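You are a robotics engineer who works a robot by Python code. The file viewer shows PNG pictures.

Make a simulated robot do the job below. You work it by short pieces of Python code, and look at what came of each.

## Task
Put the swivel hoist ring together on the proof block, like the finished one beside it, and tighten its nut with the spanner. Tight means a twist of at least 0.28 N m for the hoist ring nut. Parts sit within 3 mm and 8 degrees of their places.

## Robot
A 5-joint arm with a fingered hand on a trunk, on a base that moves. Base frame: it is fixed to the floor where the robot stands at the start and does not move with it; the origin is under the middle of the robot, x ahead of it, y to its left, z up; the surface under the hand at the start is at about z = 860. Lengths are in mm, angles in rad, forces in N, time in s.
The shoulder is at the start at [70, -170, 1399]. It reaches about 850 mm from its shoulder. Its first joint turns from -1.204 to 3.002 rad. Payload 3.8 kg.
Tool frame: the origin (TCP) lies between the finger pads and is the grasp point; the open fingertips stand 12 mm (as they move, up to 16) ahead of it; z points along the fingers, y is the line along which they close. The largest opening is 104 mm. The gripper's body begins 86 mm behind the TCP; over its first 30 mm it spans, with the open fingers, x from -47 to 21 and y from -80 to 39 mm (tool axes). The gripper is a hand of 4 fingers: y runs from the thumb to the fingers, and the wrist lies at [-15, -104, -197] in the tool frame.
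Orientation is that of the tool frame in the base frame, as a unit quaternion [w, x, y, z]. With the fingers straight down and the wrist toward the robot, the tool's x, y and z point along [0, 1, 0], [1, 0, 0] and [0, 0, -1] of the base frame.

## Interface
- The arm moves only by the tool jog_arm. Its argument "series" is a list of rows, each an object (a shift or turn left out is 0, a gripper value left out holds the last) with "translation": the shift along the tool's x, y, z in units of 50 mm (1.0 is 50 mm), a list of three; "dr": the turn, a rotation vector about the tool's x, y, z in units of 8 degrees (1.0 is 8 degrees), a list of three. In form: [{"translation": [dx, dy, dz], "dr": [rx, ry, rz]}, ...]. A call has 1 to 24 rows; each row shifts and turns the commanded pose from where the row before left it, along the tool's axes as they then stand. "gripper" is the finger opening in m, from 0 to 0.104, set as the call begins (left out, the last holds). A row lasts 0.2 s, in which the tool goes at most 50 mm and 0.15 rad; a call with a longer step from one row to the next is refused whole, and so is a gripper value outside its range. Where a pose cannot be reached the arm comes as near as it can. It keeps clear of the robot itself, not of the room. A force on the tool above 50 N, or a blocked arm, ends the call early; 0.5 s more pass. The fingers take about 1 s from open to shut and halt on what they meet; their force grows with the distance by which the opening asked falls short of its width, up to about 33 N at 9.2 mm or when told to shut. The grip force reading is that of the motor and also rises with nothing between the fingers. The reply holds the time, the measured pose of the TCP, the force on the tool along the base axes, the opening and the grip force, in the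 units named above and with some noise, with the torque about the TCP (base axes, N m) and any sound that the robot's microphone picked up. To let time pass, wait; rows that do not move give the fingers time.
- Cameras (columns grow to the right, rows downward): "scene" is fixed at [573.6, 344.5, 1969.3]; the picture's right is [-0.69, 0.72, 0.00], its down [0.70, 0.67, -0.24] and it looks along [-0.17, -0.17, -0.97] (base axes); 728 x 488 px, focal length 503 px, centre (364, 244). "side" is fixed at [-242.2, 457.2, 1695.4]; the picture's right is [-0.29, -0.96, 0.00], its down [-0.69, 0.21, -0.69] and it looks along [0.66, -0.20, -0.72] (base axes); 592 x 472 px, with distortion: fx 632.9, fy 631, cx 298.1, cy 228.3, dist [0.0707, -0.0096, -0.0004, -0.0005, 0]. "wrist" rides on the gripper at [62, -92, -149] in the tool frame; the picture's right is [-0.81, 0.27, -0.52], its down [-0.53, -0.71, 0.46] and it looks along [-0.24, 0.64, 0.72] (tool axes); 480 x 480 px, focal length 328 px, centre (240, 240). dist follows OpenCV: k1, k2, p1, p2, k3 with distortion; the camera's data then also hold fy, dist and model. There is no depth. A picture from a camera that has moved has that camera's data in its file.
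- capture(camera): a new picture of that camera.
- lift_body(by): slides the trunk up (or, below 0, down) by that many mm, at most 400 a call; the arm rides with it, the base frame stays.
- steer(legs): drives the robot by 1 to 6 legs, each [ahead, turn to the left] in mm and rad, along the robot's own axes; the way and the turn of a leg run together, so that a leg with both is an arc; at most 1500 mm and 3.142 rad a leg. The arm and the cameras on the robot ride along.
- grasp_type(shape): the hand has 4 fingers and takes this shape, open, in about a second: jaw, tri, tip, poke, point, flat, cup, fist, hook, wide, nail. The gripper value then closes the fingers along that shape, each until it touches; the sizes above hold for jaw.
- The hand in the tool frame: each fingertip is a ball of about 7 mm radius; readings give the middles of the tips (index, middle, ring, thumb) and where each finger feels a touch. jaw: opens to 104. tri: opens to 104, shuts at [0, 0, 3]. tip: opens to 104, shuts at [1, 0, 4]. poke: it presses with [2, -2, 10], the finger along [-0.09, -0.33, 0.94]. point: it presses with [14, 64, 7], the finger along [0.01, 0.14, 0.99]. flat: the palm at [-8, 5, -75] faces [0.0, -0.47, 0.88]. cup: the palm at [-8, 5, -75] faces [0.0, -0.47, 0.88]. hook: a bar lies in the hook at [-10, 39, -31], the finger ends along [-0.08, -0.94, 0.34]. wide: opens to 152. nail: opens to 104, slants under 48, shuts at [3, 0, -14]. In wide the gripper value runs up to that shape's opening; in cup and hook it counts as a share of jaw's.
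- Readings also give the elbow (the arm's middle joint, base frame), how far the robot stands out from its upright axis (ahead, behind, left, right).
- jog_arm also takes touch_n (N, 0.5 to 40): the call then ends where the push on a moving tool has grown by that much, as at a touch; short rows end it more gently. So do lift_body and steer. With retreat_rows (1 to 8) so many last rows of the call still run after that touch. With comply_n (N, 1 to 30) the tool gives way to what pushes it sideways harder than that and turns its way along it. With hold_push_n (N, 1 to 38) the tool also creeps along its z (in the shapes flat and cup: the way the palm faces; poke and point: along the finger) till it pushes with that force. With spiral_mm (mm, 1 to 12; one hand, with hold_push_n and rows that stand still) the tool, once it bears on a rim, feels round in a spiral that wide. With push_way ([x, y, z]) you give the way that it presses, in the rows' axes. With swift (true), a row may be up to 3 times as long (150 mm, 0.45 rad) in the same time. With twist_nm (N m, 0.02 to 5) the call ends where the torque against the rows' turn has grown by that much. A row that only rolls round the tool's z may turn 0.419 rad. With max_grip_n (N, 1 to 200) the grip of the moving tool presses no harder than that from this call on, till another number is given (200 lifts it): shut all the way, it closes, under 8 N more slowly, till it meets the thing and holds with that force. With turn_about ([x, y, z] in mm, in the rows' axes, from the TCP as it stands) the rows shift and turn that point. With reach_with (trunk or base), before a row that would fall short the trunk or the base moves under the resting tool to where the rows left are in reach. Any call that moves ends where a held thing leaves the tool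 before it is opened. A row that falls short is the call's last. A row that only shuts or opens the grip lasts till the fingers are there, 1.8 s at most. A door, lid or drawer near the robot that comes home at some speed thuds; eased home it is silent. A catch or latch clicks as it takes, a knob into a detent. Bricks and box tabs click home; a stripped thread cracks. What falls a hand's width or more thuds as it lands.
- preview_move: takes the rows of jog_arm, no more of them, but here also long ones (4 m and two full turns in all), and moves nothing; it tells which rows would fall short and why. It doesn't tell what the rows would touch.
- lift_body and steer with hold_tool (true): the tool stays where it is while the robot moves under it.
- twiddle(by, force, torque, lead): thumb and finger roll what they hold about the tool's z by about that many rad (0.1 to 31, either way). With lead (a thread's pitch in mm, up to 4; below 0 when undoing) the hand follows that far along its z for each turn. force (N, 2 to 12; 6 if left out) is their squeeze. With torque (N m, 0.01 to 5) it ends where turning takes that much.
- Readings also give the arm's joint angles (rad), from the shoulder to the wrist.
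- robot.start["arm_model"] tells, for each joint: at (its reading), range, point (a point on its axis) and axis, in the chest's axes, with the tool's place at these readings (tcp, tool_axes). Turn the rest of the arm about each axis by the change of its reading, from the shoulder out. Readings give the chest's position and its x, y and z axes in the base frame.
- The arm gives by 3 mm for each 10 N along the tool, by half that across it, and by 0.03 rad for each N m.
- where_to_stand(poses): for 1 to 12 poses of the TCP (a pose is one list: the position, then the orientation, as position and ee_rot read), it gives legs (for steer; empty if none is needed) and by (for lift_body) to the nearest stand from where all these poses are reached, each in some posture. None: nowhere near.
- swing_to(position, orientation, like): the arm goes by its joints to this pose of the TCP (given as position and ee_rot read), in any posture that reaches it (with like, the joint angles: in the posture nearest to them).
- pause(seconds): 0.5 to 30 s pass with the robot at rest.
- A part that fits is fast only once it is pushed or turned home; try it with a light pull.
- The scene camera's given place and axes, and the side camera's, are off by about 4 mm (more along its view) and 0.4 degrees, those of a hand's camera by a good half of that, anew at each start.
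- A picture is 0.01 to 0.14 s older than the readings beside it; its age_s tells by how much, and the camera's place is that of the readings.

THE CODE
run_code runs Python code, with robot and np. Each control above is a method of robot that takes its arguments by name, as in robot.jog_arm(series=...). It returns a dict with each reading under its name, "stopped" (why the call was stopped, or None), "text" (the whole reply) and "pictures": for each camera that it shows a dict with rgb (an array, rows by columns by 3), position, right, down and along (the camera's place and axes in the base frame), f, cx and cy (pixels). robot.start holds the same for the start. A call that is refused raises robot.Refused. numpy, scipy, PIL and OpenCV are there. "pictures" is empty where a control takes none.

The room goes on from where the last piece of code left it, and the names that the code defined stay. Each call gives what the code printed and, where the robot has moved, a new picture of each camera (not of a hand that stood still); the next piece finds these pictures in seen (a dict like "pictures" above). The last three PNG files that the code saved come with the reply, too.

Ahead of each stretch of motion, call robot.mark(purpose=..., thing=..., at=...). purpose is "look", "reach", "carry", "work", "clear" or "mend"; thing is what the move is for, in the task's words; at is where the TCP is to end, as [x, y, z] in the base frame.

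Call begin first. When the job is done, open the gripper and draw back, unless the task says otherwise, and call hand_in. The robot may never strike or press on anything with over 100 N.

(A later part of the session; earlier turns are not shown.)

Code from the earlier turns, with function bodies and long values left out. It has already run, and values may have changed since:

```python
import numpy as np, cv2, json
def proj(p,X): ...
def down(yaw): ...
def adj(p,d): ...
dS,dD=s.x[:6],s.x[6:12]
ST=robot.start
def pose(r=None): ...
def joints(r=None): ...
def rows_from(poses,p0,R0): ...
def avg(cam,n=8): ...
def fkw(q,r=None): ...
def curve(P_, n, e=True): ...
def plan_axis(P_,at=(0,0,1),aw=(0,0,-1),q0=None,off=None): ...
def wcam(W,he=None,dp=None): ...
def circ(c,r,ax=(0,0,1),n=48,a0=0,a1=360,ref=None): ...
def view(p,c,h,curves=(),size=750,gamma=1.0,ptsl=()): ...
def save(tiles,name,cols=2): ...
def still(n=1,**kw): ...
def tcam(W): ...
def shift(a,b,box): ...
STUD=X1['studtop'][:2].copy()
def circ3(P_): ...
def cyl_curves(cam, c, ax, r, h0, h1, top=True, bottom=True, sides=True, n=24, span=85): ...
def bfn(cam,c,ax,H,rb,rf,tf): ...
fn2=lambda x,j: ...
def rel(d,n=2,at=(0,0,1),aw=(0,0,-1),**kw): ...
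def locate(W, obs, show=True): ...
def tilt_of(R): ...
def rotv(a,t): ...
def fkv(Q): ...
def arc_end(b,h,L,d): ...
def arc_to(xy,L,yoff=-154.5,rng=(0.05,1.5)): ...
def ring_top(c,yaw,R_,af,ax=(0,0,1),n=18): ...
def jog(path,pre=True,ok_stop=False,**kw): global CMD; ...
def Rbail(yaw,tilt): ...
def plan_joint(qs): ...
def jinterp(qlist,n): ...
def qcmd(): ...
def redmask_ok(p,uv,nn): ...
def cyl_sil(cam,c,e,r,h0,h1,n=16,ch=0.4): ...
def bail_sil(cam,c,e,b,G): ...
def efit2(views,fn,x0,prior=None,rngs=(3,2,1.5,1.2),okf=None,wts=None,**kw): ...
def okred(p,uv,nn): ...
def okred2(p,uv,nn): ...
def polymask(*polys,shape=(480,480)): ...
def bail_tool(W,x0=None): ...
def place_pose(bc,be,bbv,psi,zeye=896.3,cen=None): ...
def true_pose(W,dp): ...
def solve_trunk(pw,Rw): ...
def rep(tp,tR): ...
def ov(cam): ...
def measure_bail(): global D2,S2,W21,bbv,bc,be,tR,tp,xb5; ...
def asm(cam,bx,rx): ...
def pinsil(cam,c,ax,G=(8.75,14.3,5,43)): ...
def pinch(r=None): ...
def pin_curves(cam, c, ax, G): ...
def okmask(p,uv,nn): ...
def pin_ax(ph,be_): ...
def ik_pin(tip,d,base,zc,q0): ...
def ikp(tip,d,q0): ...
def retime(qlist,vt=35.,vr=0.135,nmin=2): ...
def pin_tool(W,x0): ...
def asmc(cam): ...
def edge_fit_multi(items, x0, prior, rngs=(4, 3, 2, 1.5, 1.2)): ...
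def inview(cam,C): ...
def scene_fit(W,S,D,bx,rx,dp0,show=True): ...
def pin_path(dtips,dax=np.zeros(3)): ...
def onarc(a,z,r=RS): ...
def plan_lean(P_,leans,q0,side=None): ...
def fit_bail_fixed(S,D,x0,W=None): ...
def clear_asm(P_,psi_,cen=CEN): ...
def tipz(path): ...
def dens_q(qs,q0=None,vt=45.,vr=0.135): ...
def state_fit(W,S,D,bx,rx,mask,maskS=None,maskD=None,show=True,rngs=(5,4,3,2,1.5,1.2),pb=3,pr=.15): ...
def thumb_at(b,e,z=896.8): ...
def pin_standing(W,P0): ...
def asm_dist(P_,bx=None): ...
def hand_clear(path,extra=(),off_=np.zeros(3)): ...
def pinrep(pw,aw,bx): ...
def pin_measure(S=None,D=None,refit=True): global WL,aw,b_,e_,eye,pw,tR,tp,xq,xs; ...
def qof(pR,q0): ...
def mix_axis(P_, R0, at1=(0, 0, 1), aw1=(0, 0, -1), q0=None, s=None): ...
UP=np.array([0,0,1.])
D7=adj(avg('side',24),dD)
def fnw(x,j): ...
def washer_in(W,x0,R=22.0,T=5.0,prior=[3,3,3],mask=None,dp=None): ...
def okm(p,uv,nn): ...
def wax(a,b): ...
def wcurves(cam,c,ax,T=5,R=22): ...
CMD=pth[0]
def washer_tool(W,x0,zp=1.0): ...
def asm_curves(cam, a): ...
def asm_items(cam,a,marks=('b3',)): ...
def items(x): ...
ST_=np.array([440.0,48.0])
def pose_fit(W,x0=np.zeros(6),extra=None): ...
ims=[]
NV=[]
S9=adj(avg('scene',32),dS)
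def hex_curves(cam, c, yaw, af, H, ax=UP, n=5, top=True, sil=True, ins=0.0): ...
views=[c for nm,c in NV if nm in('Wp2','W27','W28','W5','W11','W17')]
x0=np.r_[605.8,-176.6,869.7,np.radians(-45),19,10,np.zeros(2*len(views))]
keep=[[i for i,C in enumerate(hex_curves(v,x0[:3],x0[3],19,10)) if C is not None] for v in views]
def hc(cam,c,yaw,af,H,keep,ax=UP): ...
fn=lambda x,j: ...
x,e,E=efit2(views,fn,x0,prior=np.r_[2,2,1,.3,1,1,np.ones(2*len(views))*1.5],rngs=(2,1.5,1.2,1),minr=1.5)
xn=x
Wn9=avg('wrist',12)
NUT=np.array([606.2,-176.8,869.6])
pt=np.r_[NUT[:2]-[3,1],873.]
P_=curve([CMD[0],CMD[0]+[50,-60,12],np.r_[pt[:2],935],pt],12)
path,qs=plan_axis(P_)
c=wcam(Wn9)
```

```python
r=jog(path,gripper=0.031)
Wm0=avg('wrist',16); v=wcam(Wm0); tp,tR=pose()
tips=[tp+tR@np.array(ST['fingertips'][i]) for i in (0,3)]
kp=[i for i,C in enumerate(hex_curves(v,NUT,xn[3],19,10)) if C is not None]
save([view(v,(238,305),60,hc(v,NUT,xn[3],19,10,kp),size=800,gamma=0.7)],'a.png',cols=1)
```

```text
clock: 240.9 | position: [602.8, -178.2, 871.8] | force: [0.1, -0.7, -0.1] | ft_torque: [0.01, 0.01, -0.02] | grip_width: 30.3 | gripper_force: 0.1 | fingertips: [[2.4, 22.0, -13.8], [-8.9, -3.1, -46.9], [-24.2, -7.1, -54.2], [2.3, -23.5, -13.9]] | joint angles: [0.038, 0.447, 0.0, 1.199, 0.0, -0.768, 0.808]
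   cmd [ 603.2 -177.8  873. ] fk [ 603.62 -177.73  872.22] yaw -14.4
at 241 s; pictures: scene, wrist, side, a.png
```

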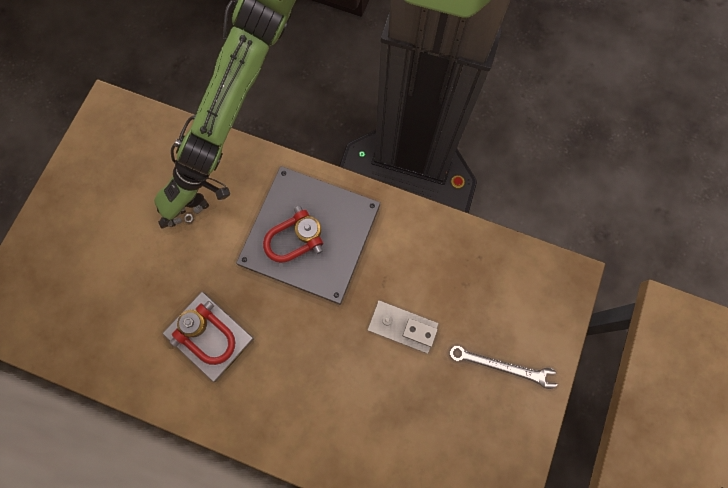

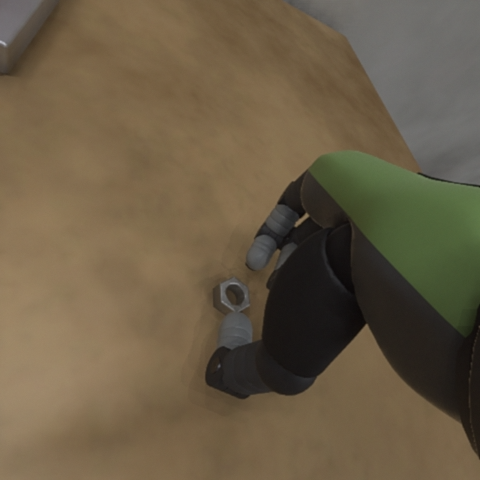

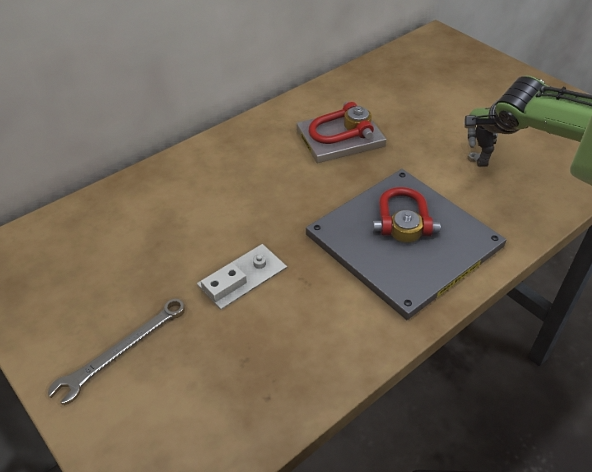

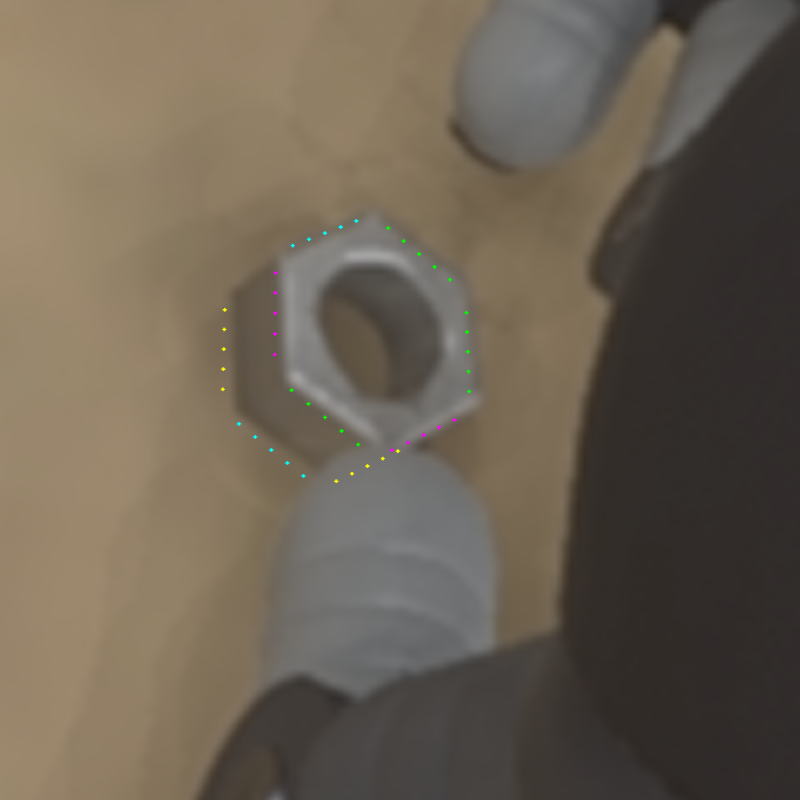

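```python
v['mask']=polymask([(218,330),(228,314),(242,312),(254,325),(262,340),(264,290),(268,270),(480,220),(480,480),(200,480)])
kp=[i for i in kp]
fn=lambda x,j:hc(v,np.r_[x[0],x[1],869.6],x[2],x[3],9.6,kp)+[circ(np.r_[x[0],x[1],869.3],x[4],n=20)]
x,e,E=efit2([v],fn,[607,-177,xn[3],19,6],prior=[3,3,.2,.5,.5],rngs=(3,2,1.5,1),minr=1.5,okf=okm); print(x[:2],np.degrees(x[2]),x[3:],e)
nt=tR.T@(np.r_[x[:2],869.6]-tp); print('nut top in tool',nt)
d=np.r_[x[:2],0]-(tp+tR@np.array([2.3,-0.5,nt[2]]))*[1,1,0]; print(d)
save([view(v,(234,297),35,fn(x,0),size=700,gamma=0.7,ptsl=E[0])],'a.png',cols=1)
path,qs=plan_axis([CMD[0]+d*f+[0,0,-s] for f,s in ((0.8,4),(1,10),(1,14),(1,16.5),(1,18),(1,19.5),(1,21),(1,22.5))])
r=jog(path,touch_n=2.5,ok_stop=True); print(r['stopped'])
Wm1=avg('wrist',12); S9=adj(avg('scene',16),dS); D9=adj(avg('side',16),dD)
save([view(wcam(Wm1),(240,300),50,[],size=660,gamma=0.7),view(S9,proj(S9,NUT)[0],20,[],size=660,gamma=0.8),view(D9,proj(D9,NUT)[0],22,[],size=660,gamma=0.8)],'b.png',cols=3)
```

```text
[ 606.38 -177.38] -20.61638468854349 [18.51  6.3 ] 0.26308225298326116
nut top in tool [1.68 3.28 2.17]
[ 3.5  -1.53  0.  ]
clock: 242.8 | position: [606.8, -179.7, 853.9] | force: [0.6, -1.2, 2.4] | ft_torque: [0.01, -0.03, 0.03] | grip_width: 29.9 | gripper_force: 0.1 | fingertips: [[2.4, 22.0, -13.8], [-8.9, -3.1, -46.9], [-24.2, -7.1, -54.2], [2.2, -22.8, -15.1]] | touch: [[6.1, 18.2, -7.9], -, -, -] | joint angles: [0.079, 0.429, 0.0, 1.08, 0.0, -0.677, 0.768] | stopped in row 7: the force on the tool changed by as much as was asked; the commanded pose now lies on the row's line, as far along as the tool got
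   cmd [ 606.7  -179.33  853.33] fk [ 607.12 -178.54  853.33] yaw -13.1
stopped in row 7: the force on the tool changed by as much as was asked; the commanded pose now lies on the row's line, as far along as the tool got
at 243 s; pictures: scene, wrist, side, a.png, b.png
```

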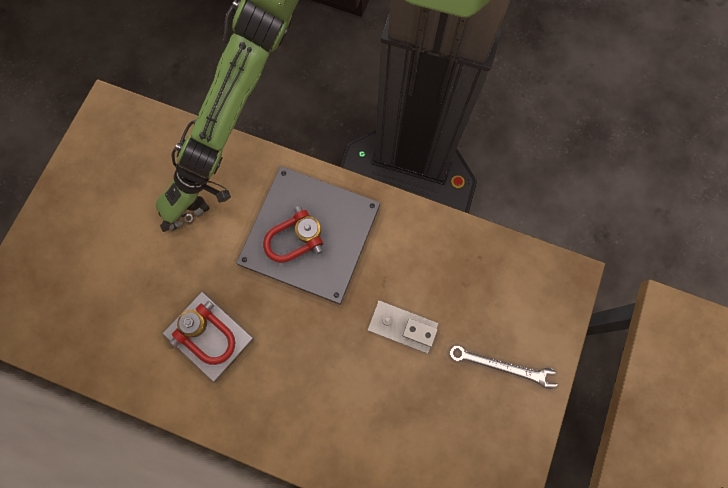

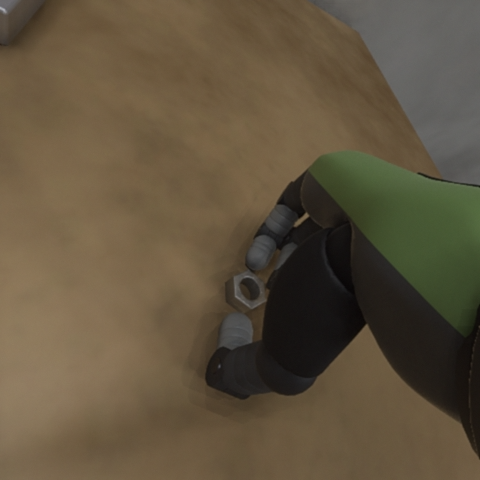

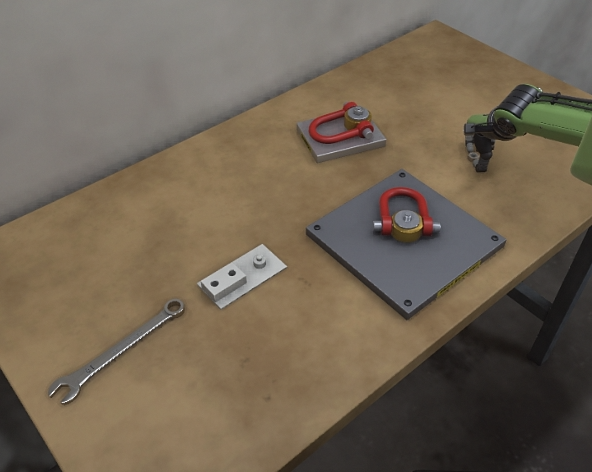

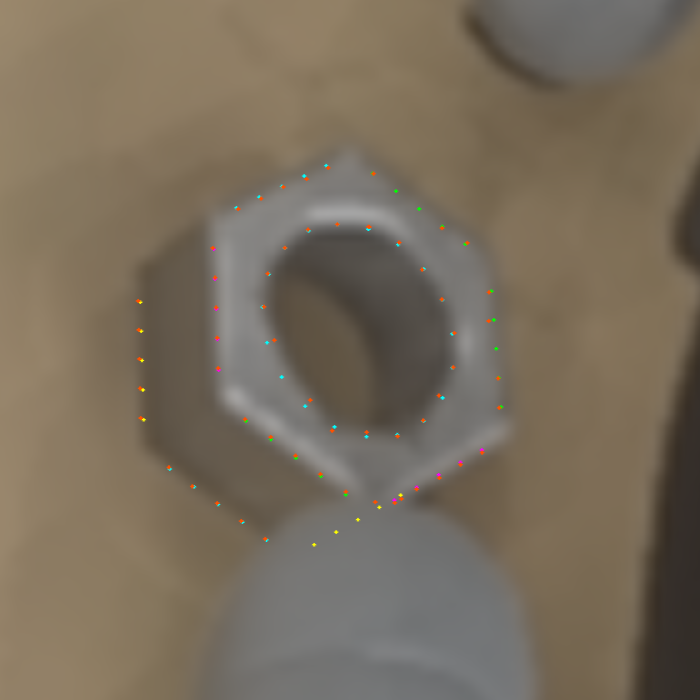

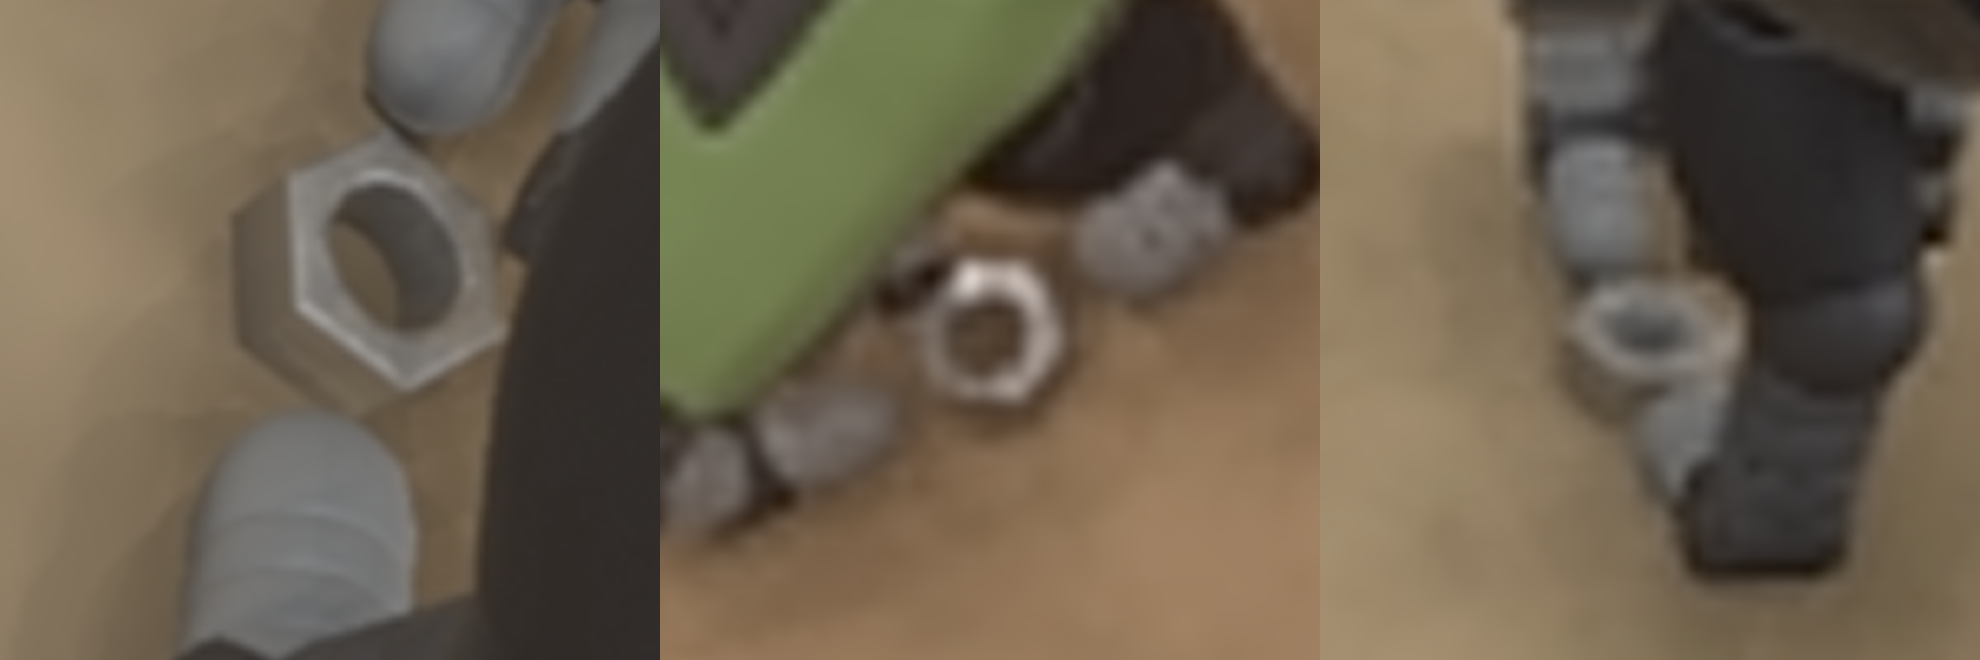

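```python
z0=pose()[0][2]
r=still(7,gripper=0.0,hold_push_n=3,max_grip_n=5)
Wm2=avg('wrist',12); S9=adj(avg('scene',16),dS); D9=adj(avg('side',16),dD)
save([view(wcam(Wm2),(240,300),50,[],size=660,gamma=0.7),view(S9,proj(S9,NUT)[0],20,[],size=660,gamma=0.8),view(D9,proj(D9,NUT)[0],22,[],size=660,gamma=0.8)],'b.png',cols=3); print(fkw(joints())[0])
```

```text
clock: 245.2 | position: [606.7, -179.5, 853.4] | force: [0.2, 0.8, 2.4] | mean force: [-0.32, 0.12, 2.25] | ft_torque: [0.02, -0.08, 0.0] | grip_width: 15.5 | gripper_force: 5.1 | fingertips: [[1.9, 13.6, -14.1], [-7.1, -1.7, -56.8], [-26.0, -5.2, -64.2], [3.4, -16.4, -15.3]] | touch: [[3.1, 11.8, -10.7], -, -, [0.7, -11.4, -13.1]] | joint angles: [0.08, 0.429, 0.0, 1.075, 0.0, -0.674, 0.766]
[ 606.71 -179.17  852.5 ]
at 245 s; pictures: scene, wrist, side, b.png
```

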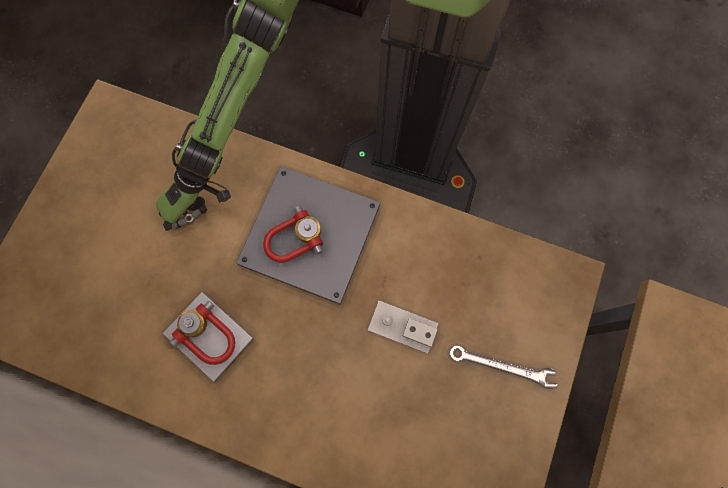

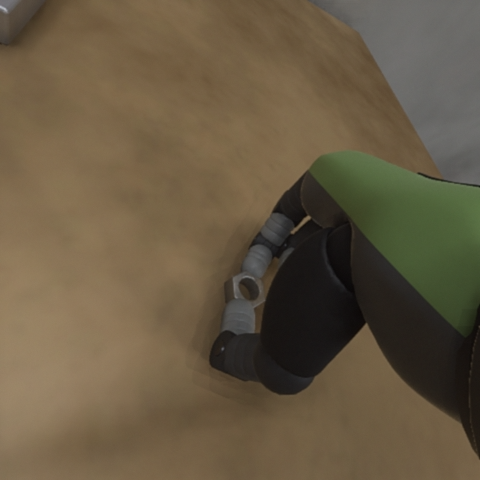

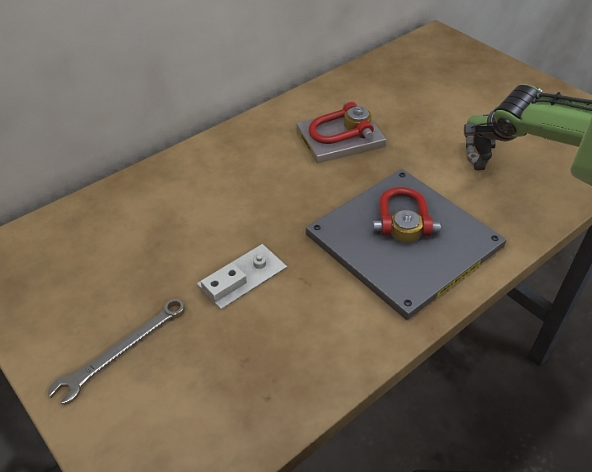

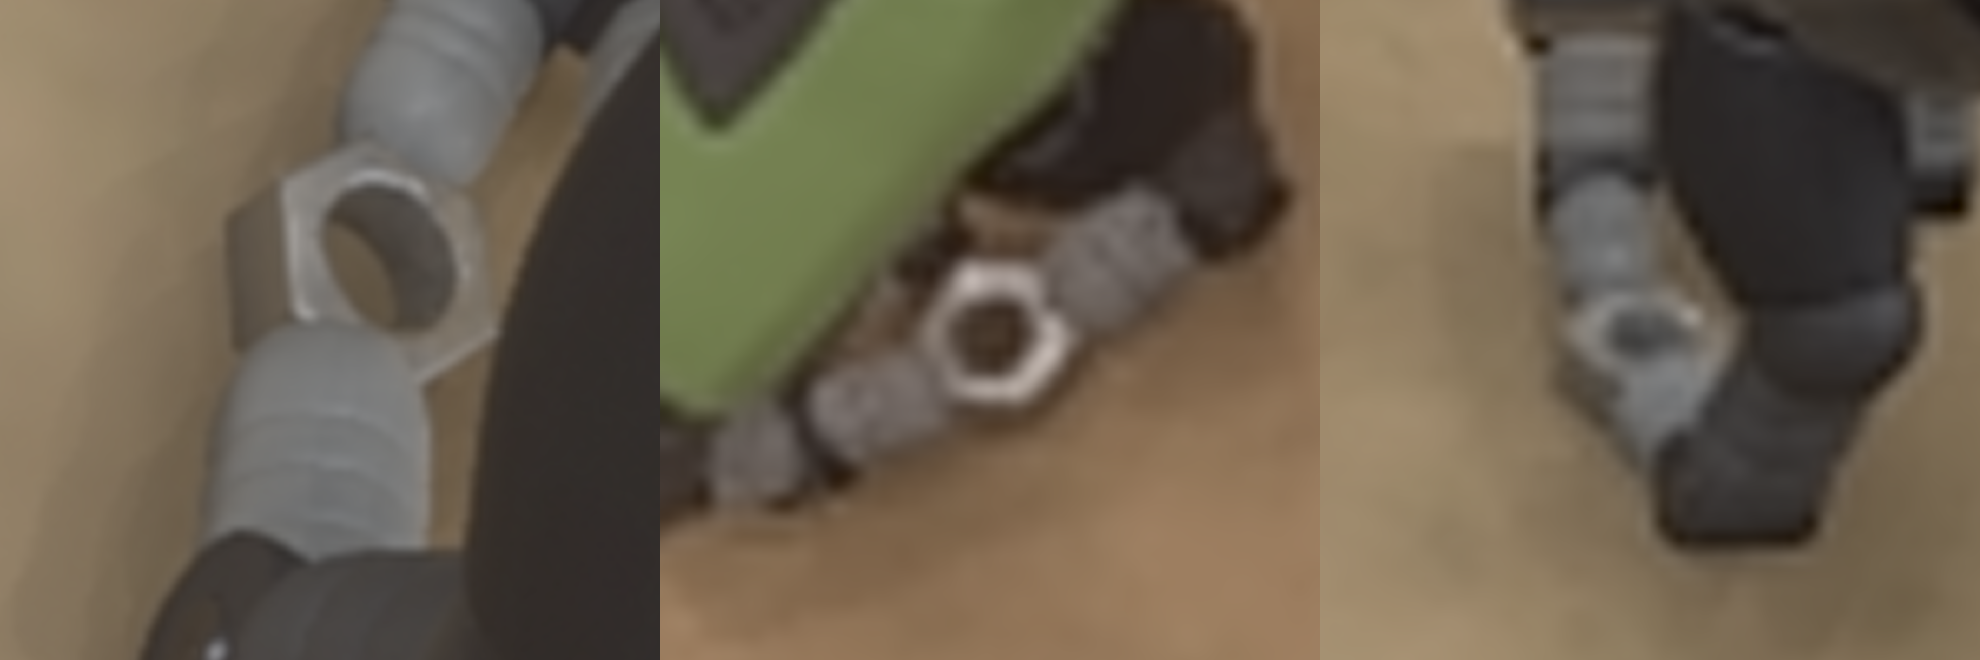

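```python
pth,qs=plan_axis([np.r_[CMD[0][:2],852.3]]); CMD=pth[0]
robot.mark(purpose='carry',thing='hoist ring nut',at=[441.5,47.0,921.0])
path,qs=plan_axis([CMD[0]+[0,0,s] for s in (4,12,20)])
r=jog(path)
Wm3=avg('wrist',16); print(shift(Wm2,Wm3,(234,276,258,300)))
MNn=polymask([(222,310),(230,298),(243,297),(253,305),(258,320),(261,300),(263,280),(256,277),(246,270),(240,266),(244,240),(270,200),(480,200),(480,480),(200,480)])
def nut_tool(W,x0,zp=0.5,mask=None,tp_=0.15):
    t=tcam(W); t['mask']=MNn if mask is None else mask
    # in the tool frame z points down: up axis = -z
    def cur(x,keep=None):
        ax=-wax(x[3],x[4]); c=np.array(x[:3])
        if keep is None: return [i for i,C in enumerate(hex_curves(t,c,x[5],18.6,9.6,ax=ax)) if C is not None]
        return hc(t,c,x[5],18.6,9.6,keep,ax=ax)+[circ(c-0.3*ax,6.3,ax,n=24)]
    kp=cur(x0); fn=lambda x,j:cur(x,kp)
    x,e,E=efit2([t],fn,x0,prior=[2,2,zp,tp_,tp_,.3],okf=okmask,rngs=(2.5,1.5,1.0),minr=1.5)
    print('nut top in tool',x[:3],'tilt',np.degrees(x[3:5]),'yaw %.1f rms %.2f'%(np.degrees(x[5]),e))
    return x,view(t,proj(t,x[:3])[0],32,fn(x,0),size=660,gamma=0.7,ptsl=E[0])
xa,ia=nut_tool(Wm2,[2.5,-0.5,-16.4,0,0,np.radians(90)],0.3); xm,ib=nut_tool(Wm3,xa)
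save([ia,ib],'a.png',cols=2)
```

```text
clock: 246.2 | position: [606.6, -180.6, 871.8] | force: [0.1, 0.8, -0.6] | ft_torque: [-0.01, -0.01, -0.03] | grip_width: 14.8 | gripper_force: 5.1 | fingertips: [[1.9, 13.6, -14.1], [-7.1, -1.7, -56.8], [-26.0, -5.2, -64.2], [3.4, -16.4, -15.3]] | touch: [[2.9, 9.1, -13.5], -, -, [0.1, -9.9, -12.9]] | joint angles: [0.052, 0.449, 0.0, 1.178, 0.0, -0.764, 0.808]
   cmd [ 606.7  -179.33  872.3 ] fk [ 607.79 -180.45  871.83] yaw -14.8
[0.21 0.93]
nut top in tool [  2.87  -1.42 -16.72] tilt [-1.29 -0.18] yaw 94.6 rms 0.26
nut top in tool [  3.21  -2.37 -17.75] tilt [-1.64  0.87] yaw 94.9 rms 0.37
at 246 s; pictures: scene, wrist, side, a.png
```

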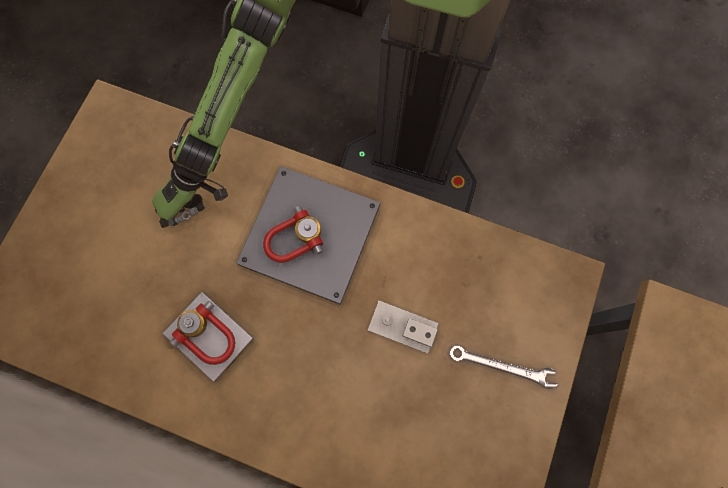

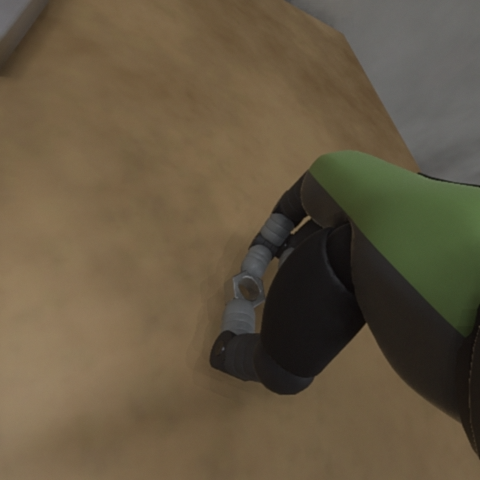

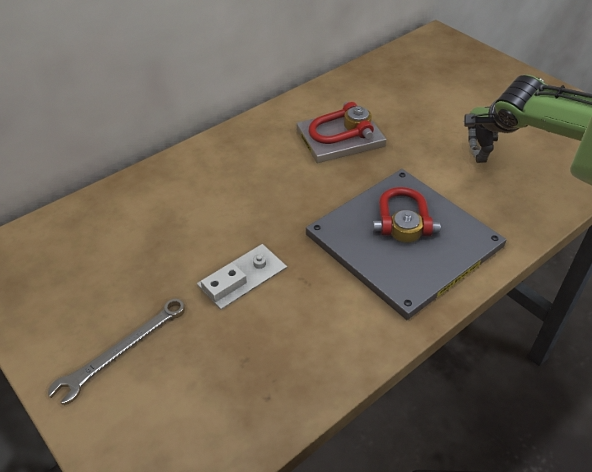

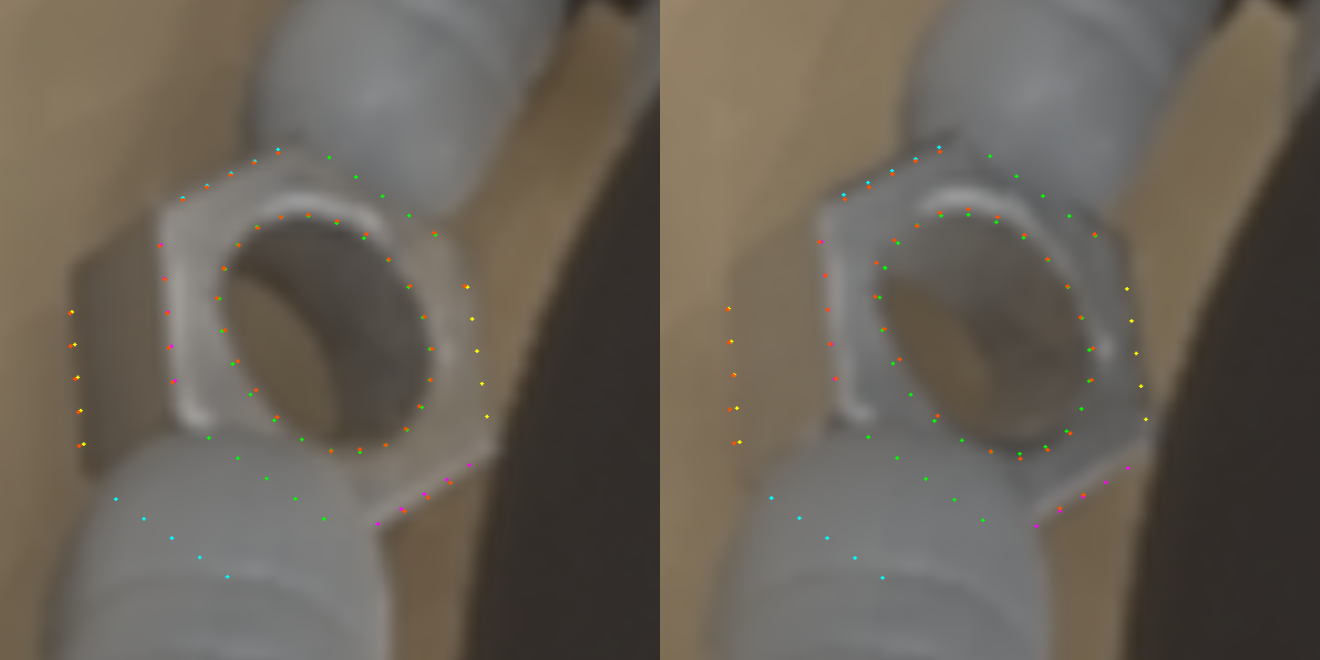

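```python
xm=np.r_[2.6,-1.1,-16.4,0,0,xa[5]]
off=np.array([2.6,0.7,0.0]); nb=xm[:3]+[0,0,9.8]
pt=np.r_[ST_,932.5]-down(np.radians(26.1))@nb-off; print(pt)
P_=curve([CMD[0],CMD[0]+[0,0,65],pt+[45,-55,25],pt+[0,0,14],pt],13)
path,qs=plan_axis(P_); print(hand_clear(path,[(nb-[0,0,5],11)],off)); print([round(np.linalg.norm(r['dr'])*0.1396,3) for r in rows_from(path,*CMD)],[round(np.linalg.norm(r['translation'])*50) for r in rows_from(path,*CMD)])
r=jog(path)
Wm4=avg('wrist',16); D9=adj(avg('side',32),dD)
print(shift(Wm3,Wm4,(236,274,258,298)))
xm2,ib=nut_tool(Wm4,xm,0.2); dp4=pose_fit(Wm4); c4=wcam(Wm4,dp=dp4); tp,tR=true_pose(Wm4,dp4)
nbw=tp+tR@(xm2[:3]+9.8*wax(*xm2[3:5])); print('nut bottom',nbw,'axis',tR@wax(*xm2[3:5]),'tool z',tR[:,2])
cs=[circ(np.r_[ST_,927.4],5,n=24),circ(np.r_[ST_,915],6.6,n=24),circ(np.r_[ST_,915],21.8)]
save([ib,view(c4,(235,298),55,cs,size=660,gamma=0.7),view(D9,proj(D9,np.r_[STUD,928])[0],20,cs+[circ(nbw+[0,0,9.8],6.3,n=16)],size=660,gamma=0.7)],'a.png',cols=3)
```

```text
[439.53  45.45 925.9 ]
[7, 21, 32, 41, 48, 54, 57, 48, 42, 33, 18, 7, -2]
[np.float64(0.01), np.float64(0.015), np.float64(0.041), np.float64(0.06), np.float64(0.073), np.float64(0.08), np.float64(0.083), np.float64(0.081), np.float64(0.077), np.float64(0.071), np.float64(0.061), np.float64(0.05), np.float64(0.029)] [14, 19, 23, 26, 28, 29, 30, 29, 28, 26, 23, 19, 14]
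clock: 249.3 | position: [442.0, 45.2, 927.3] | force: [-1.0, -0.1, 1.0] | ft_torque: [-0.03, 0.0, -0.02] | grip_width: 14.8 | gripper_force: 4.8 | fingertips: [[1.9, 13.6, -14.1], [-7.1, -1.7, -56.8], [-26.0, -5.2, -64.2], [3.4, -16.4, -15.3]] | touch: [[2.9, 9.0, -13.0], -, -, [1.6, -9.6, -13.5]] | joint angles: [-0.22, 0.007, 0.0, 1.827, 0.0, -0.972, 0.017]
   cmd [439.53  45.45 925.9 ] fk [441.47  45.57 927.53] yaw 26.0
[-0.83 -0.41]
nut top in tool [  2.87  -1.57 -16.5 ] tilt [-0.74 -0.18] yaw 93.7 rms 0.36
dp [-0.48 -0.36 -0.98] [2.96 1.4  1.96] rms 0.19
nut bottom [438.83  46.63 933.05] axis [-0.02 -0.01 -1.  ] tool z [-0.01  0.   -1.  ]
at 249 s; pictures: scene, wrist, side, a.png
```

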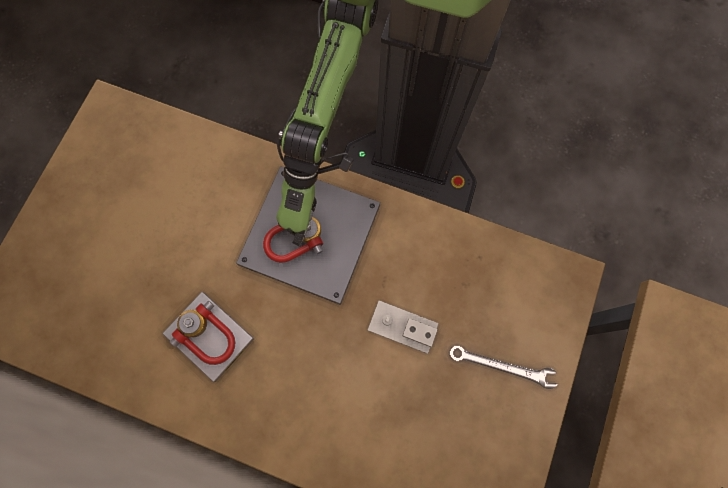

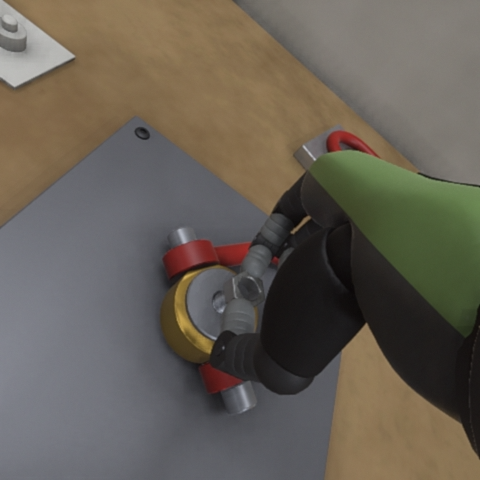

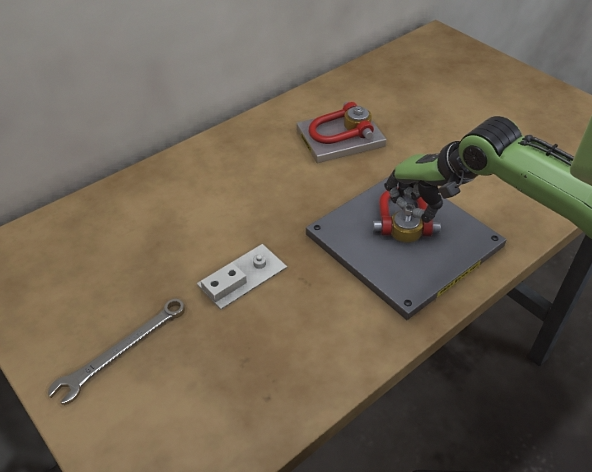

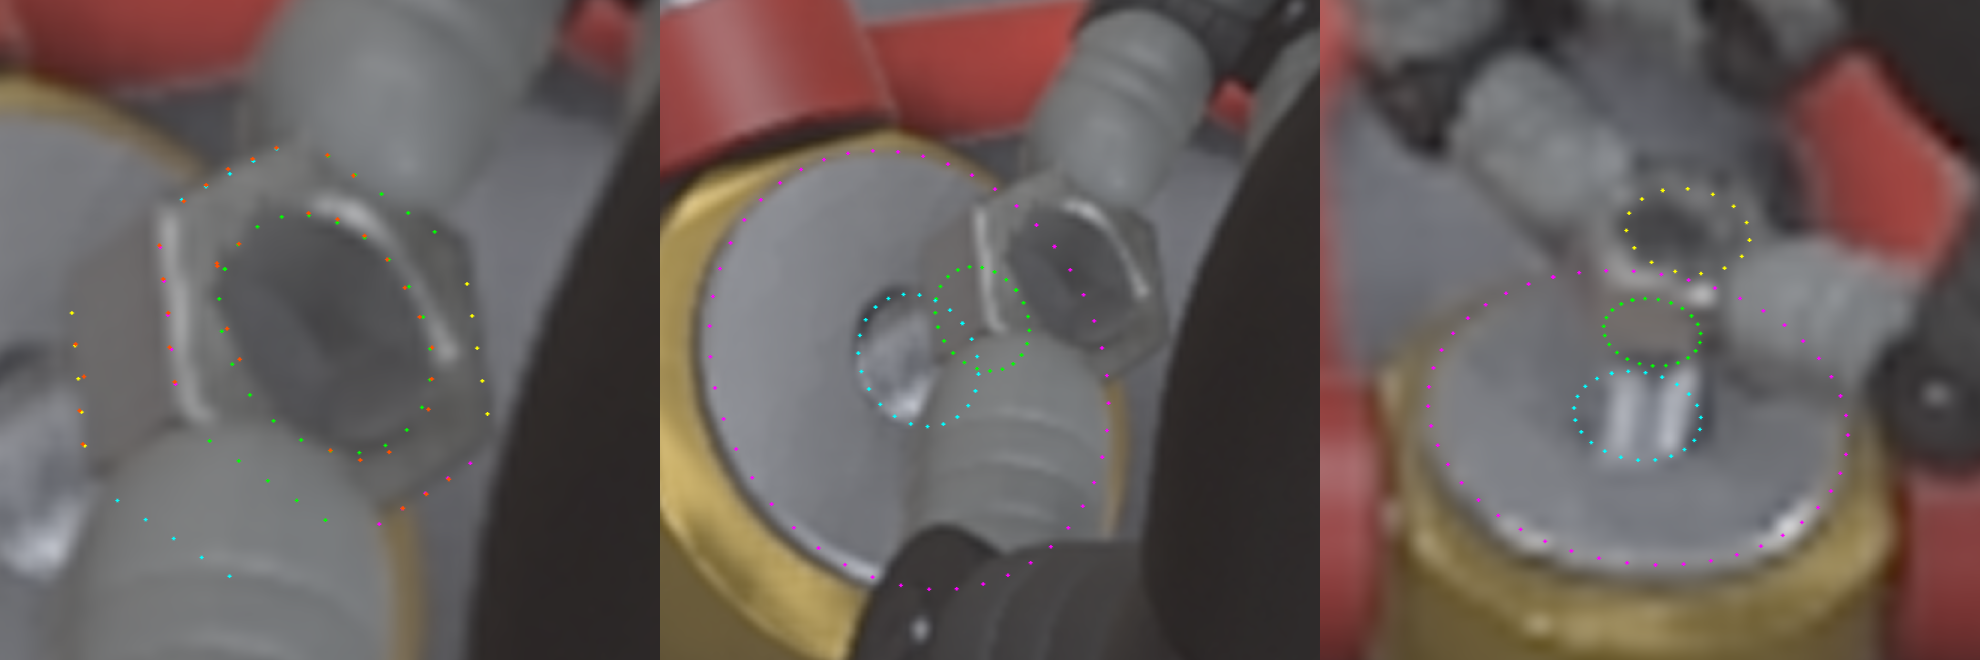

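```python
d=np.array([0.8,1.3,0])
path,qs=plan_axis([CMD[0]+d+[0,0,-s] for s in (1.5,3,4.2,5.4,6.4,7.4,8.4,9.4)])
r=jog(path,touch_n=1.8,ok_stop=True); print(r['stopped'])
def nut_check(x0=None):
    global Wm,xm2,dp4,nbw,D9
    Wm=avg('wrist',16); D9=adj(avg('side',32),dD)
    xm2,ib=nut_tool(Wm,xm if x0 is None else x0,0.3); dp4=pose_fit(Wm); c4=wcam(Wm,dp=dp4); tp,tR=true_pose(Wm,dp4)
    nbw=tp+tR@(xm2[:3]+9.8*wax(*xm2[3:5])); print('tcp',tp,'nut bottom',nbw,'axis',tR@wax(*xm2[3:5]))
    cs=[circ(np.r_[ST_,927.4],5,n=24)]
    save([ib,view(c4,(235,298),55,cs,size=660,gamma=0.7),view(D9,proj(D9,np.r_[STUD,926])[0],20,[circ(nbw+[0,0,9.8],6.3,n=16)],size=660,gamma=0.7)],'a.png',cols=3)
nut_check()
```

```text
clock: 251.7 | position: [442.1, 46.7, 917.1] | force: [-1.0, 0.2, 0.0] | ft_torque: [0.0, -0.02, 0.01] | grip_width: 15.0 | gripper_force: 4.8 | fingertips: [[1.9, 13.6, -14.1], [-7.1, -1.7, -56.8], [-26.0, -5.2, -64.2], [3.4, -16.4, -15.3]] | touch: [[1.8, 7.6, -11.5], -, -, [2.0, -11.0, -14.6]] | joint angles: [-0.213, 0.005, 0.0, 1.787, 0.0, -0.937, 0.016] | stopped in row 8: the force on the tool changed by as much as was asked; the commanded pose now lies on the row's line, as far along as the tool got
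   cmd [440.33  46.75 917.97] fk [442.64  47.01 917.97] yaw 26.0
stopped in row 8: the force on the tool changed by as much as was asked; the commanded pose now lies on the row's line, as far along as the tool got
nut top in tool [  3.1   -1.65 -16.34] tilt [-5.65 -3.35] yaw 96.7 rms 0.34
dp [ 0.52 -0.41 -0.26] [3.3  2.26 2.32] rms 0.27
tcp [442.62  46.29 916.84] nut bottom [439.24  47.39 923.49] axis [-0.07 -0.09 -0.99]
at 252 s; pictures: scene, wrist, side, a.png
```

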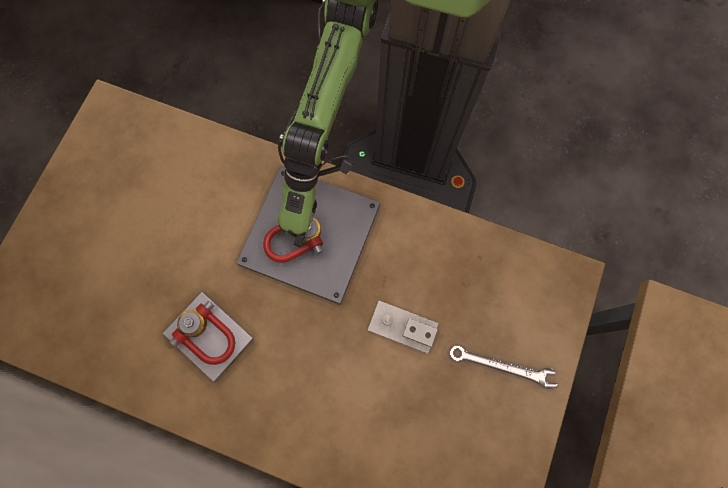

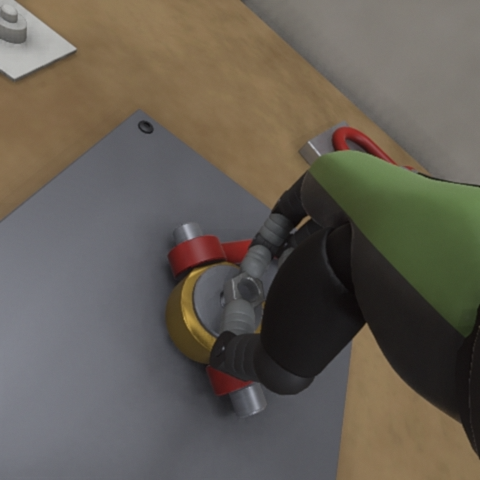

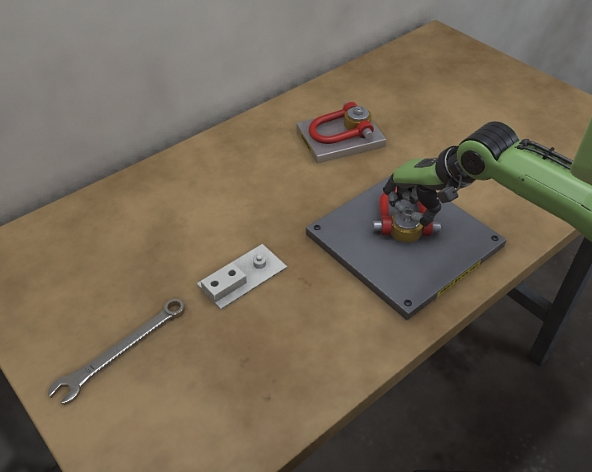

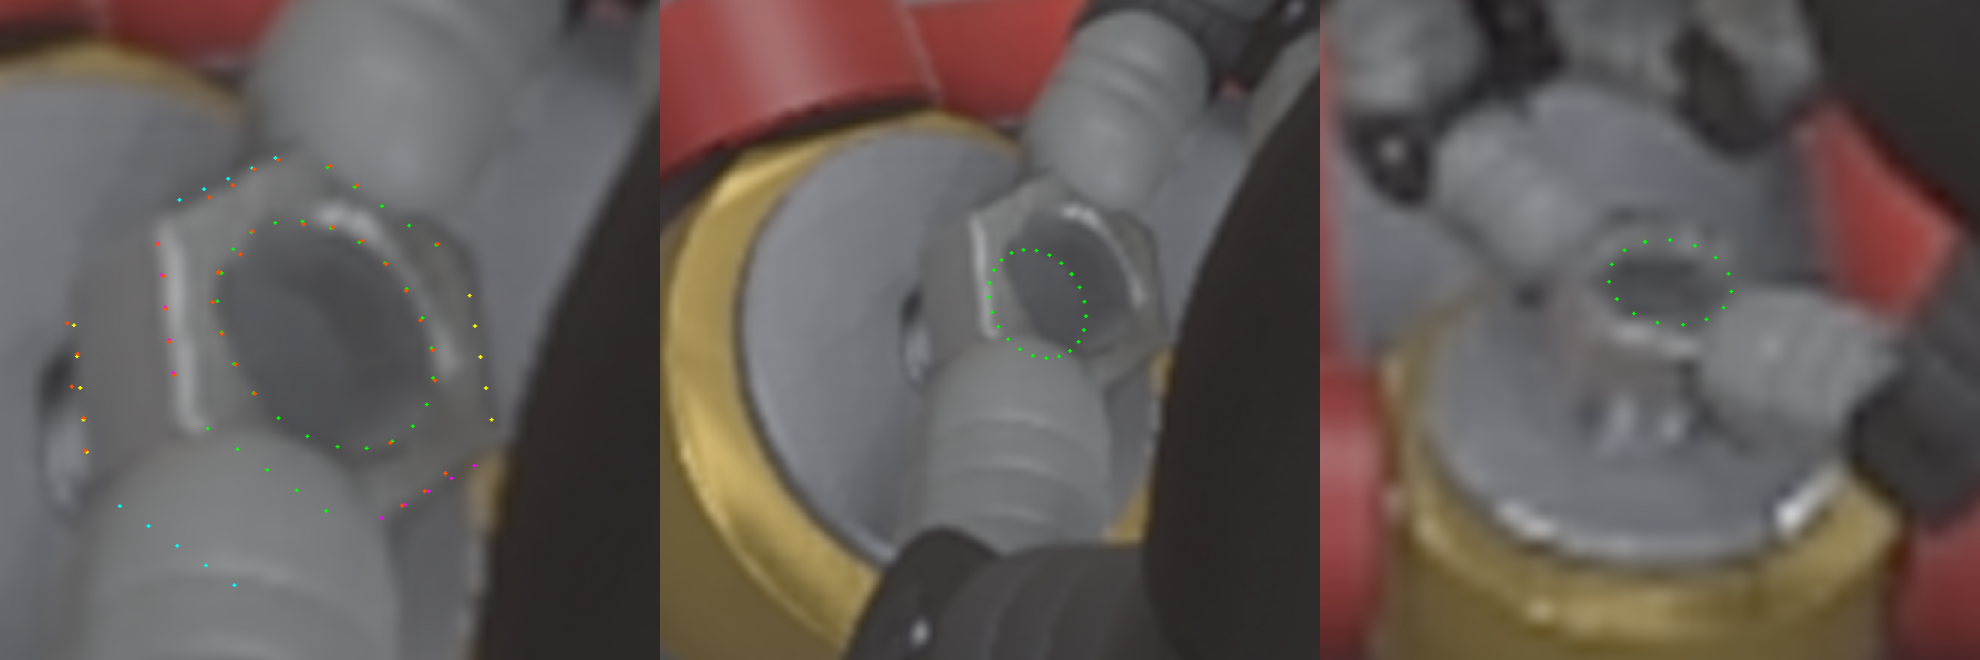

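```python
Wm5=avg('wrist',40); t4=tcam(Wm4); t5=tcam(Wm5)
def enh(t,c,h,size=660,lo=55,hi=150):
    q=dict(t); q['fl']=np.clip((t['fl']-lo)/(hi-lo),0,1)*255; return q
ims=[]
for t_,W_ in ((t4,Wm4),(t5,Wm5)):
    ims.append(view(enh(t_,0,0),(245,290),28,[],size=660))
x_,ib=nut_tool(Wm5,xm,0.3,tp_=0.3)
x_,ic=nut_tool(Wm5,xm2,0.3,tp_=0.3)
ims.append(view(enh(t5,0,0),(245,290),28,hc(t5,np.array([2.9,-1.6,-16.4]),np.radians(95),18.6,9.6,[0,2,4,6,8,10,7,9],ax=(0,0,-1)),size=660))
save(ims,'a.png',cols=3)
```

```text
nut top in tool [  3.11  -1.67 -16.36] tilt [-5.89 -3.41] yaw 97.2 rms 0.32
nut top in tool [  3.08  -1.6  -16.29] tilt [-5.76 -3.38] yaw 96.8 rms 0.34
at 252 s; pictures: a.png
```

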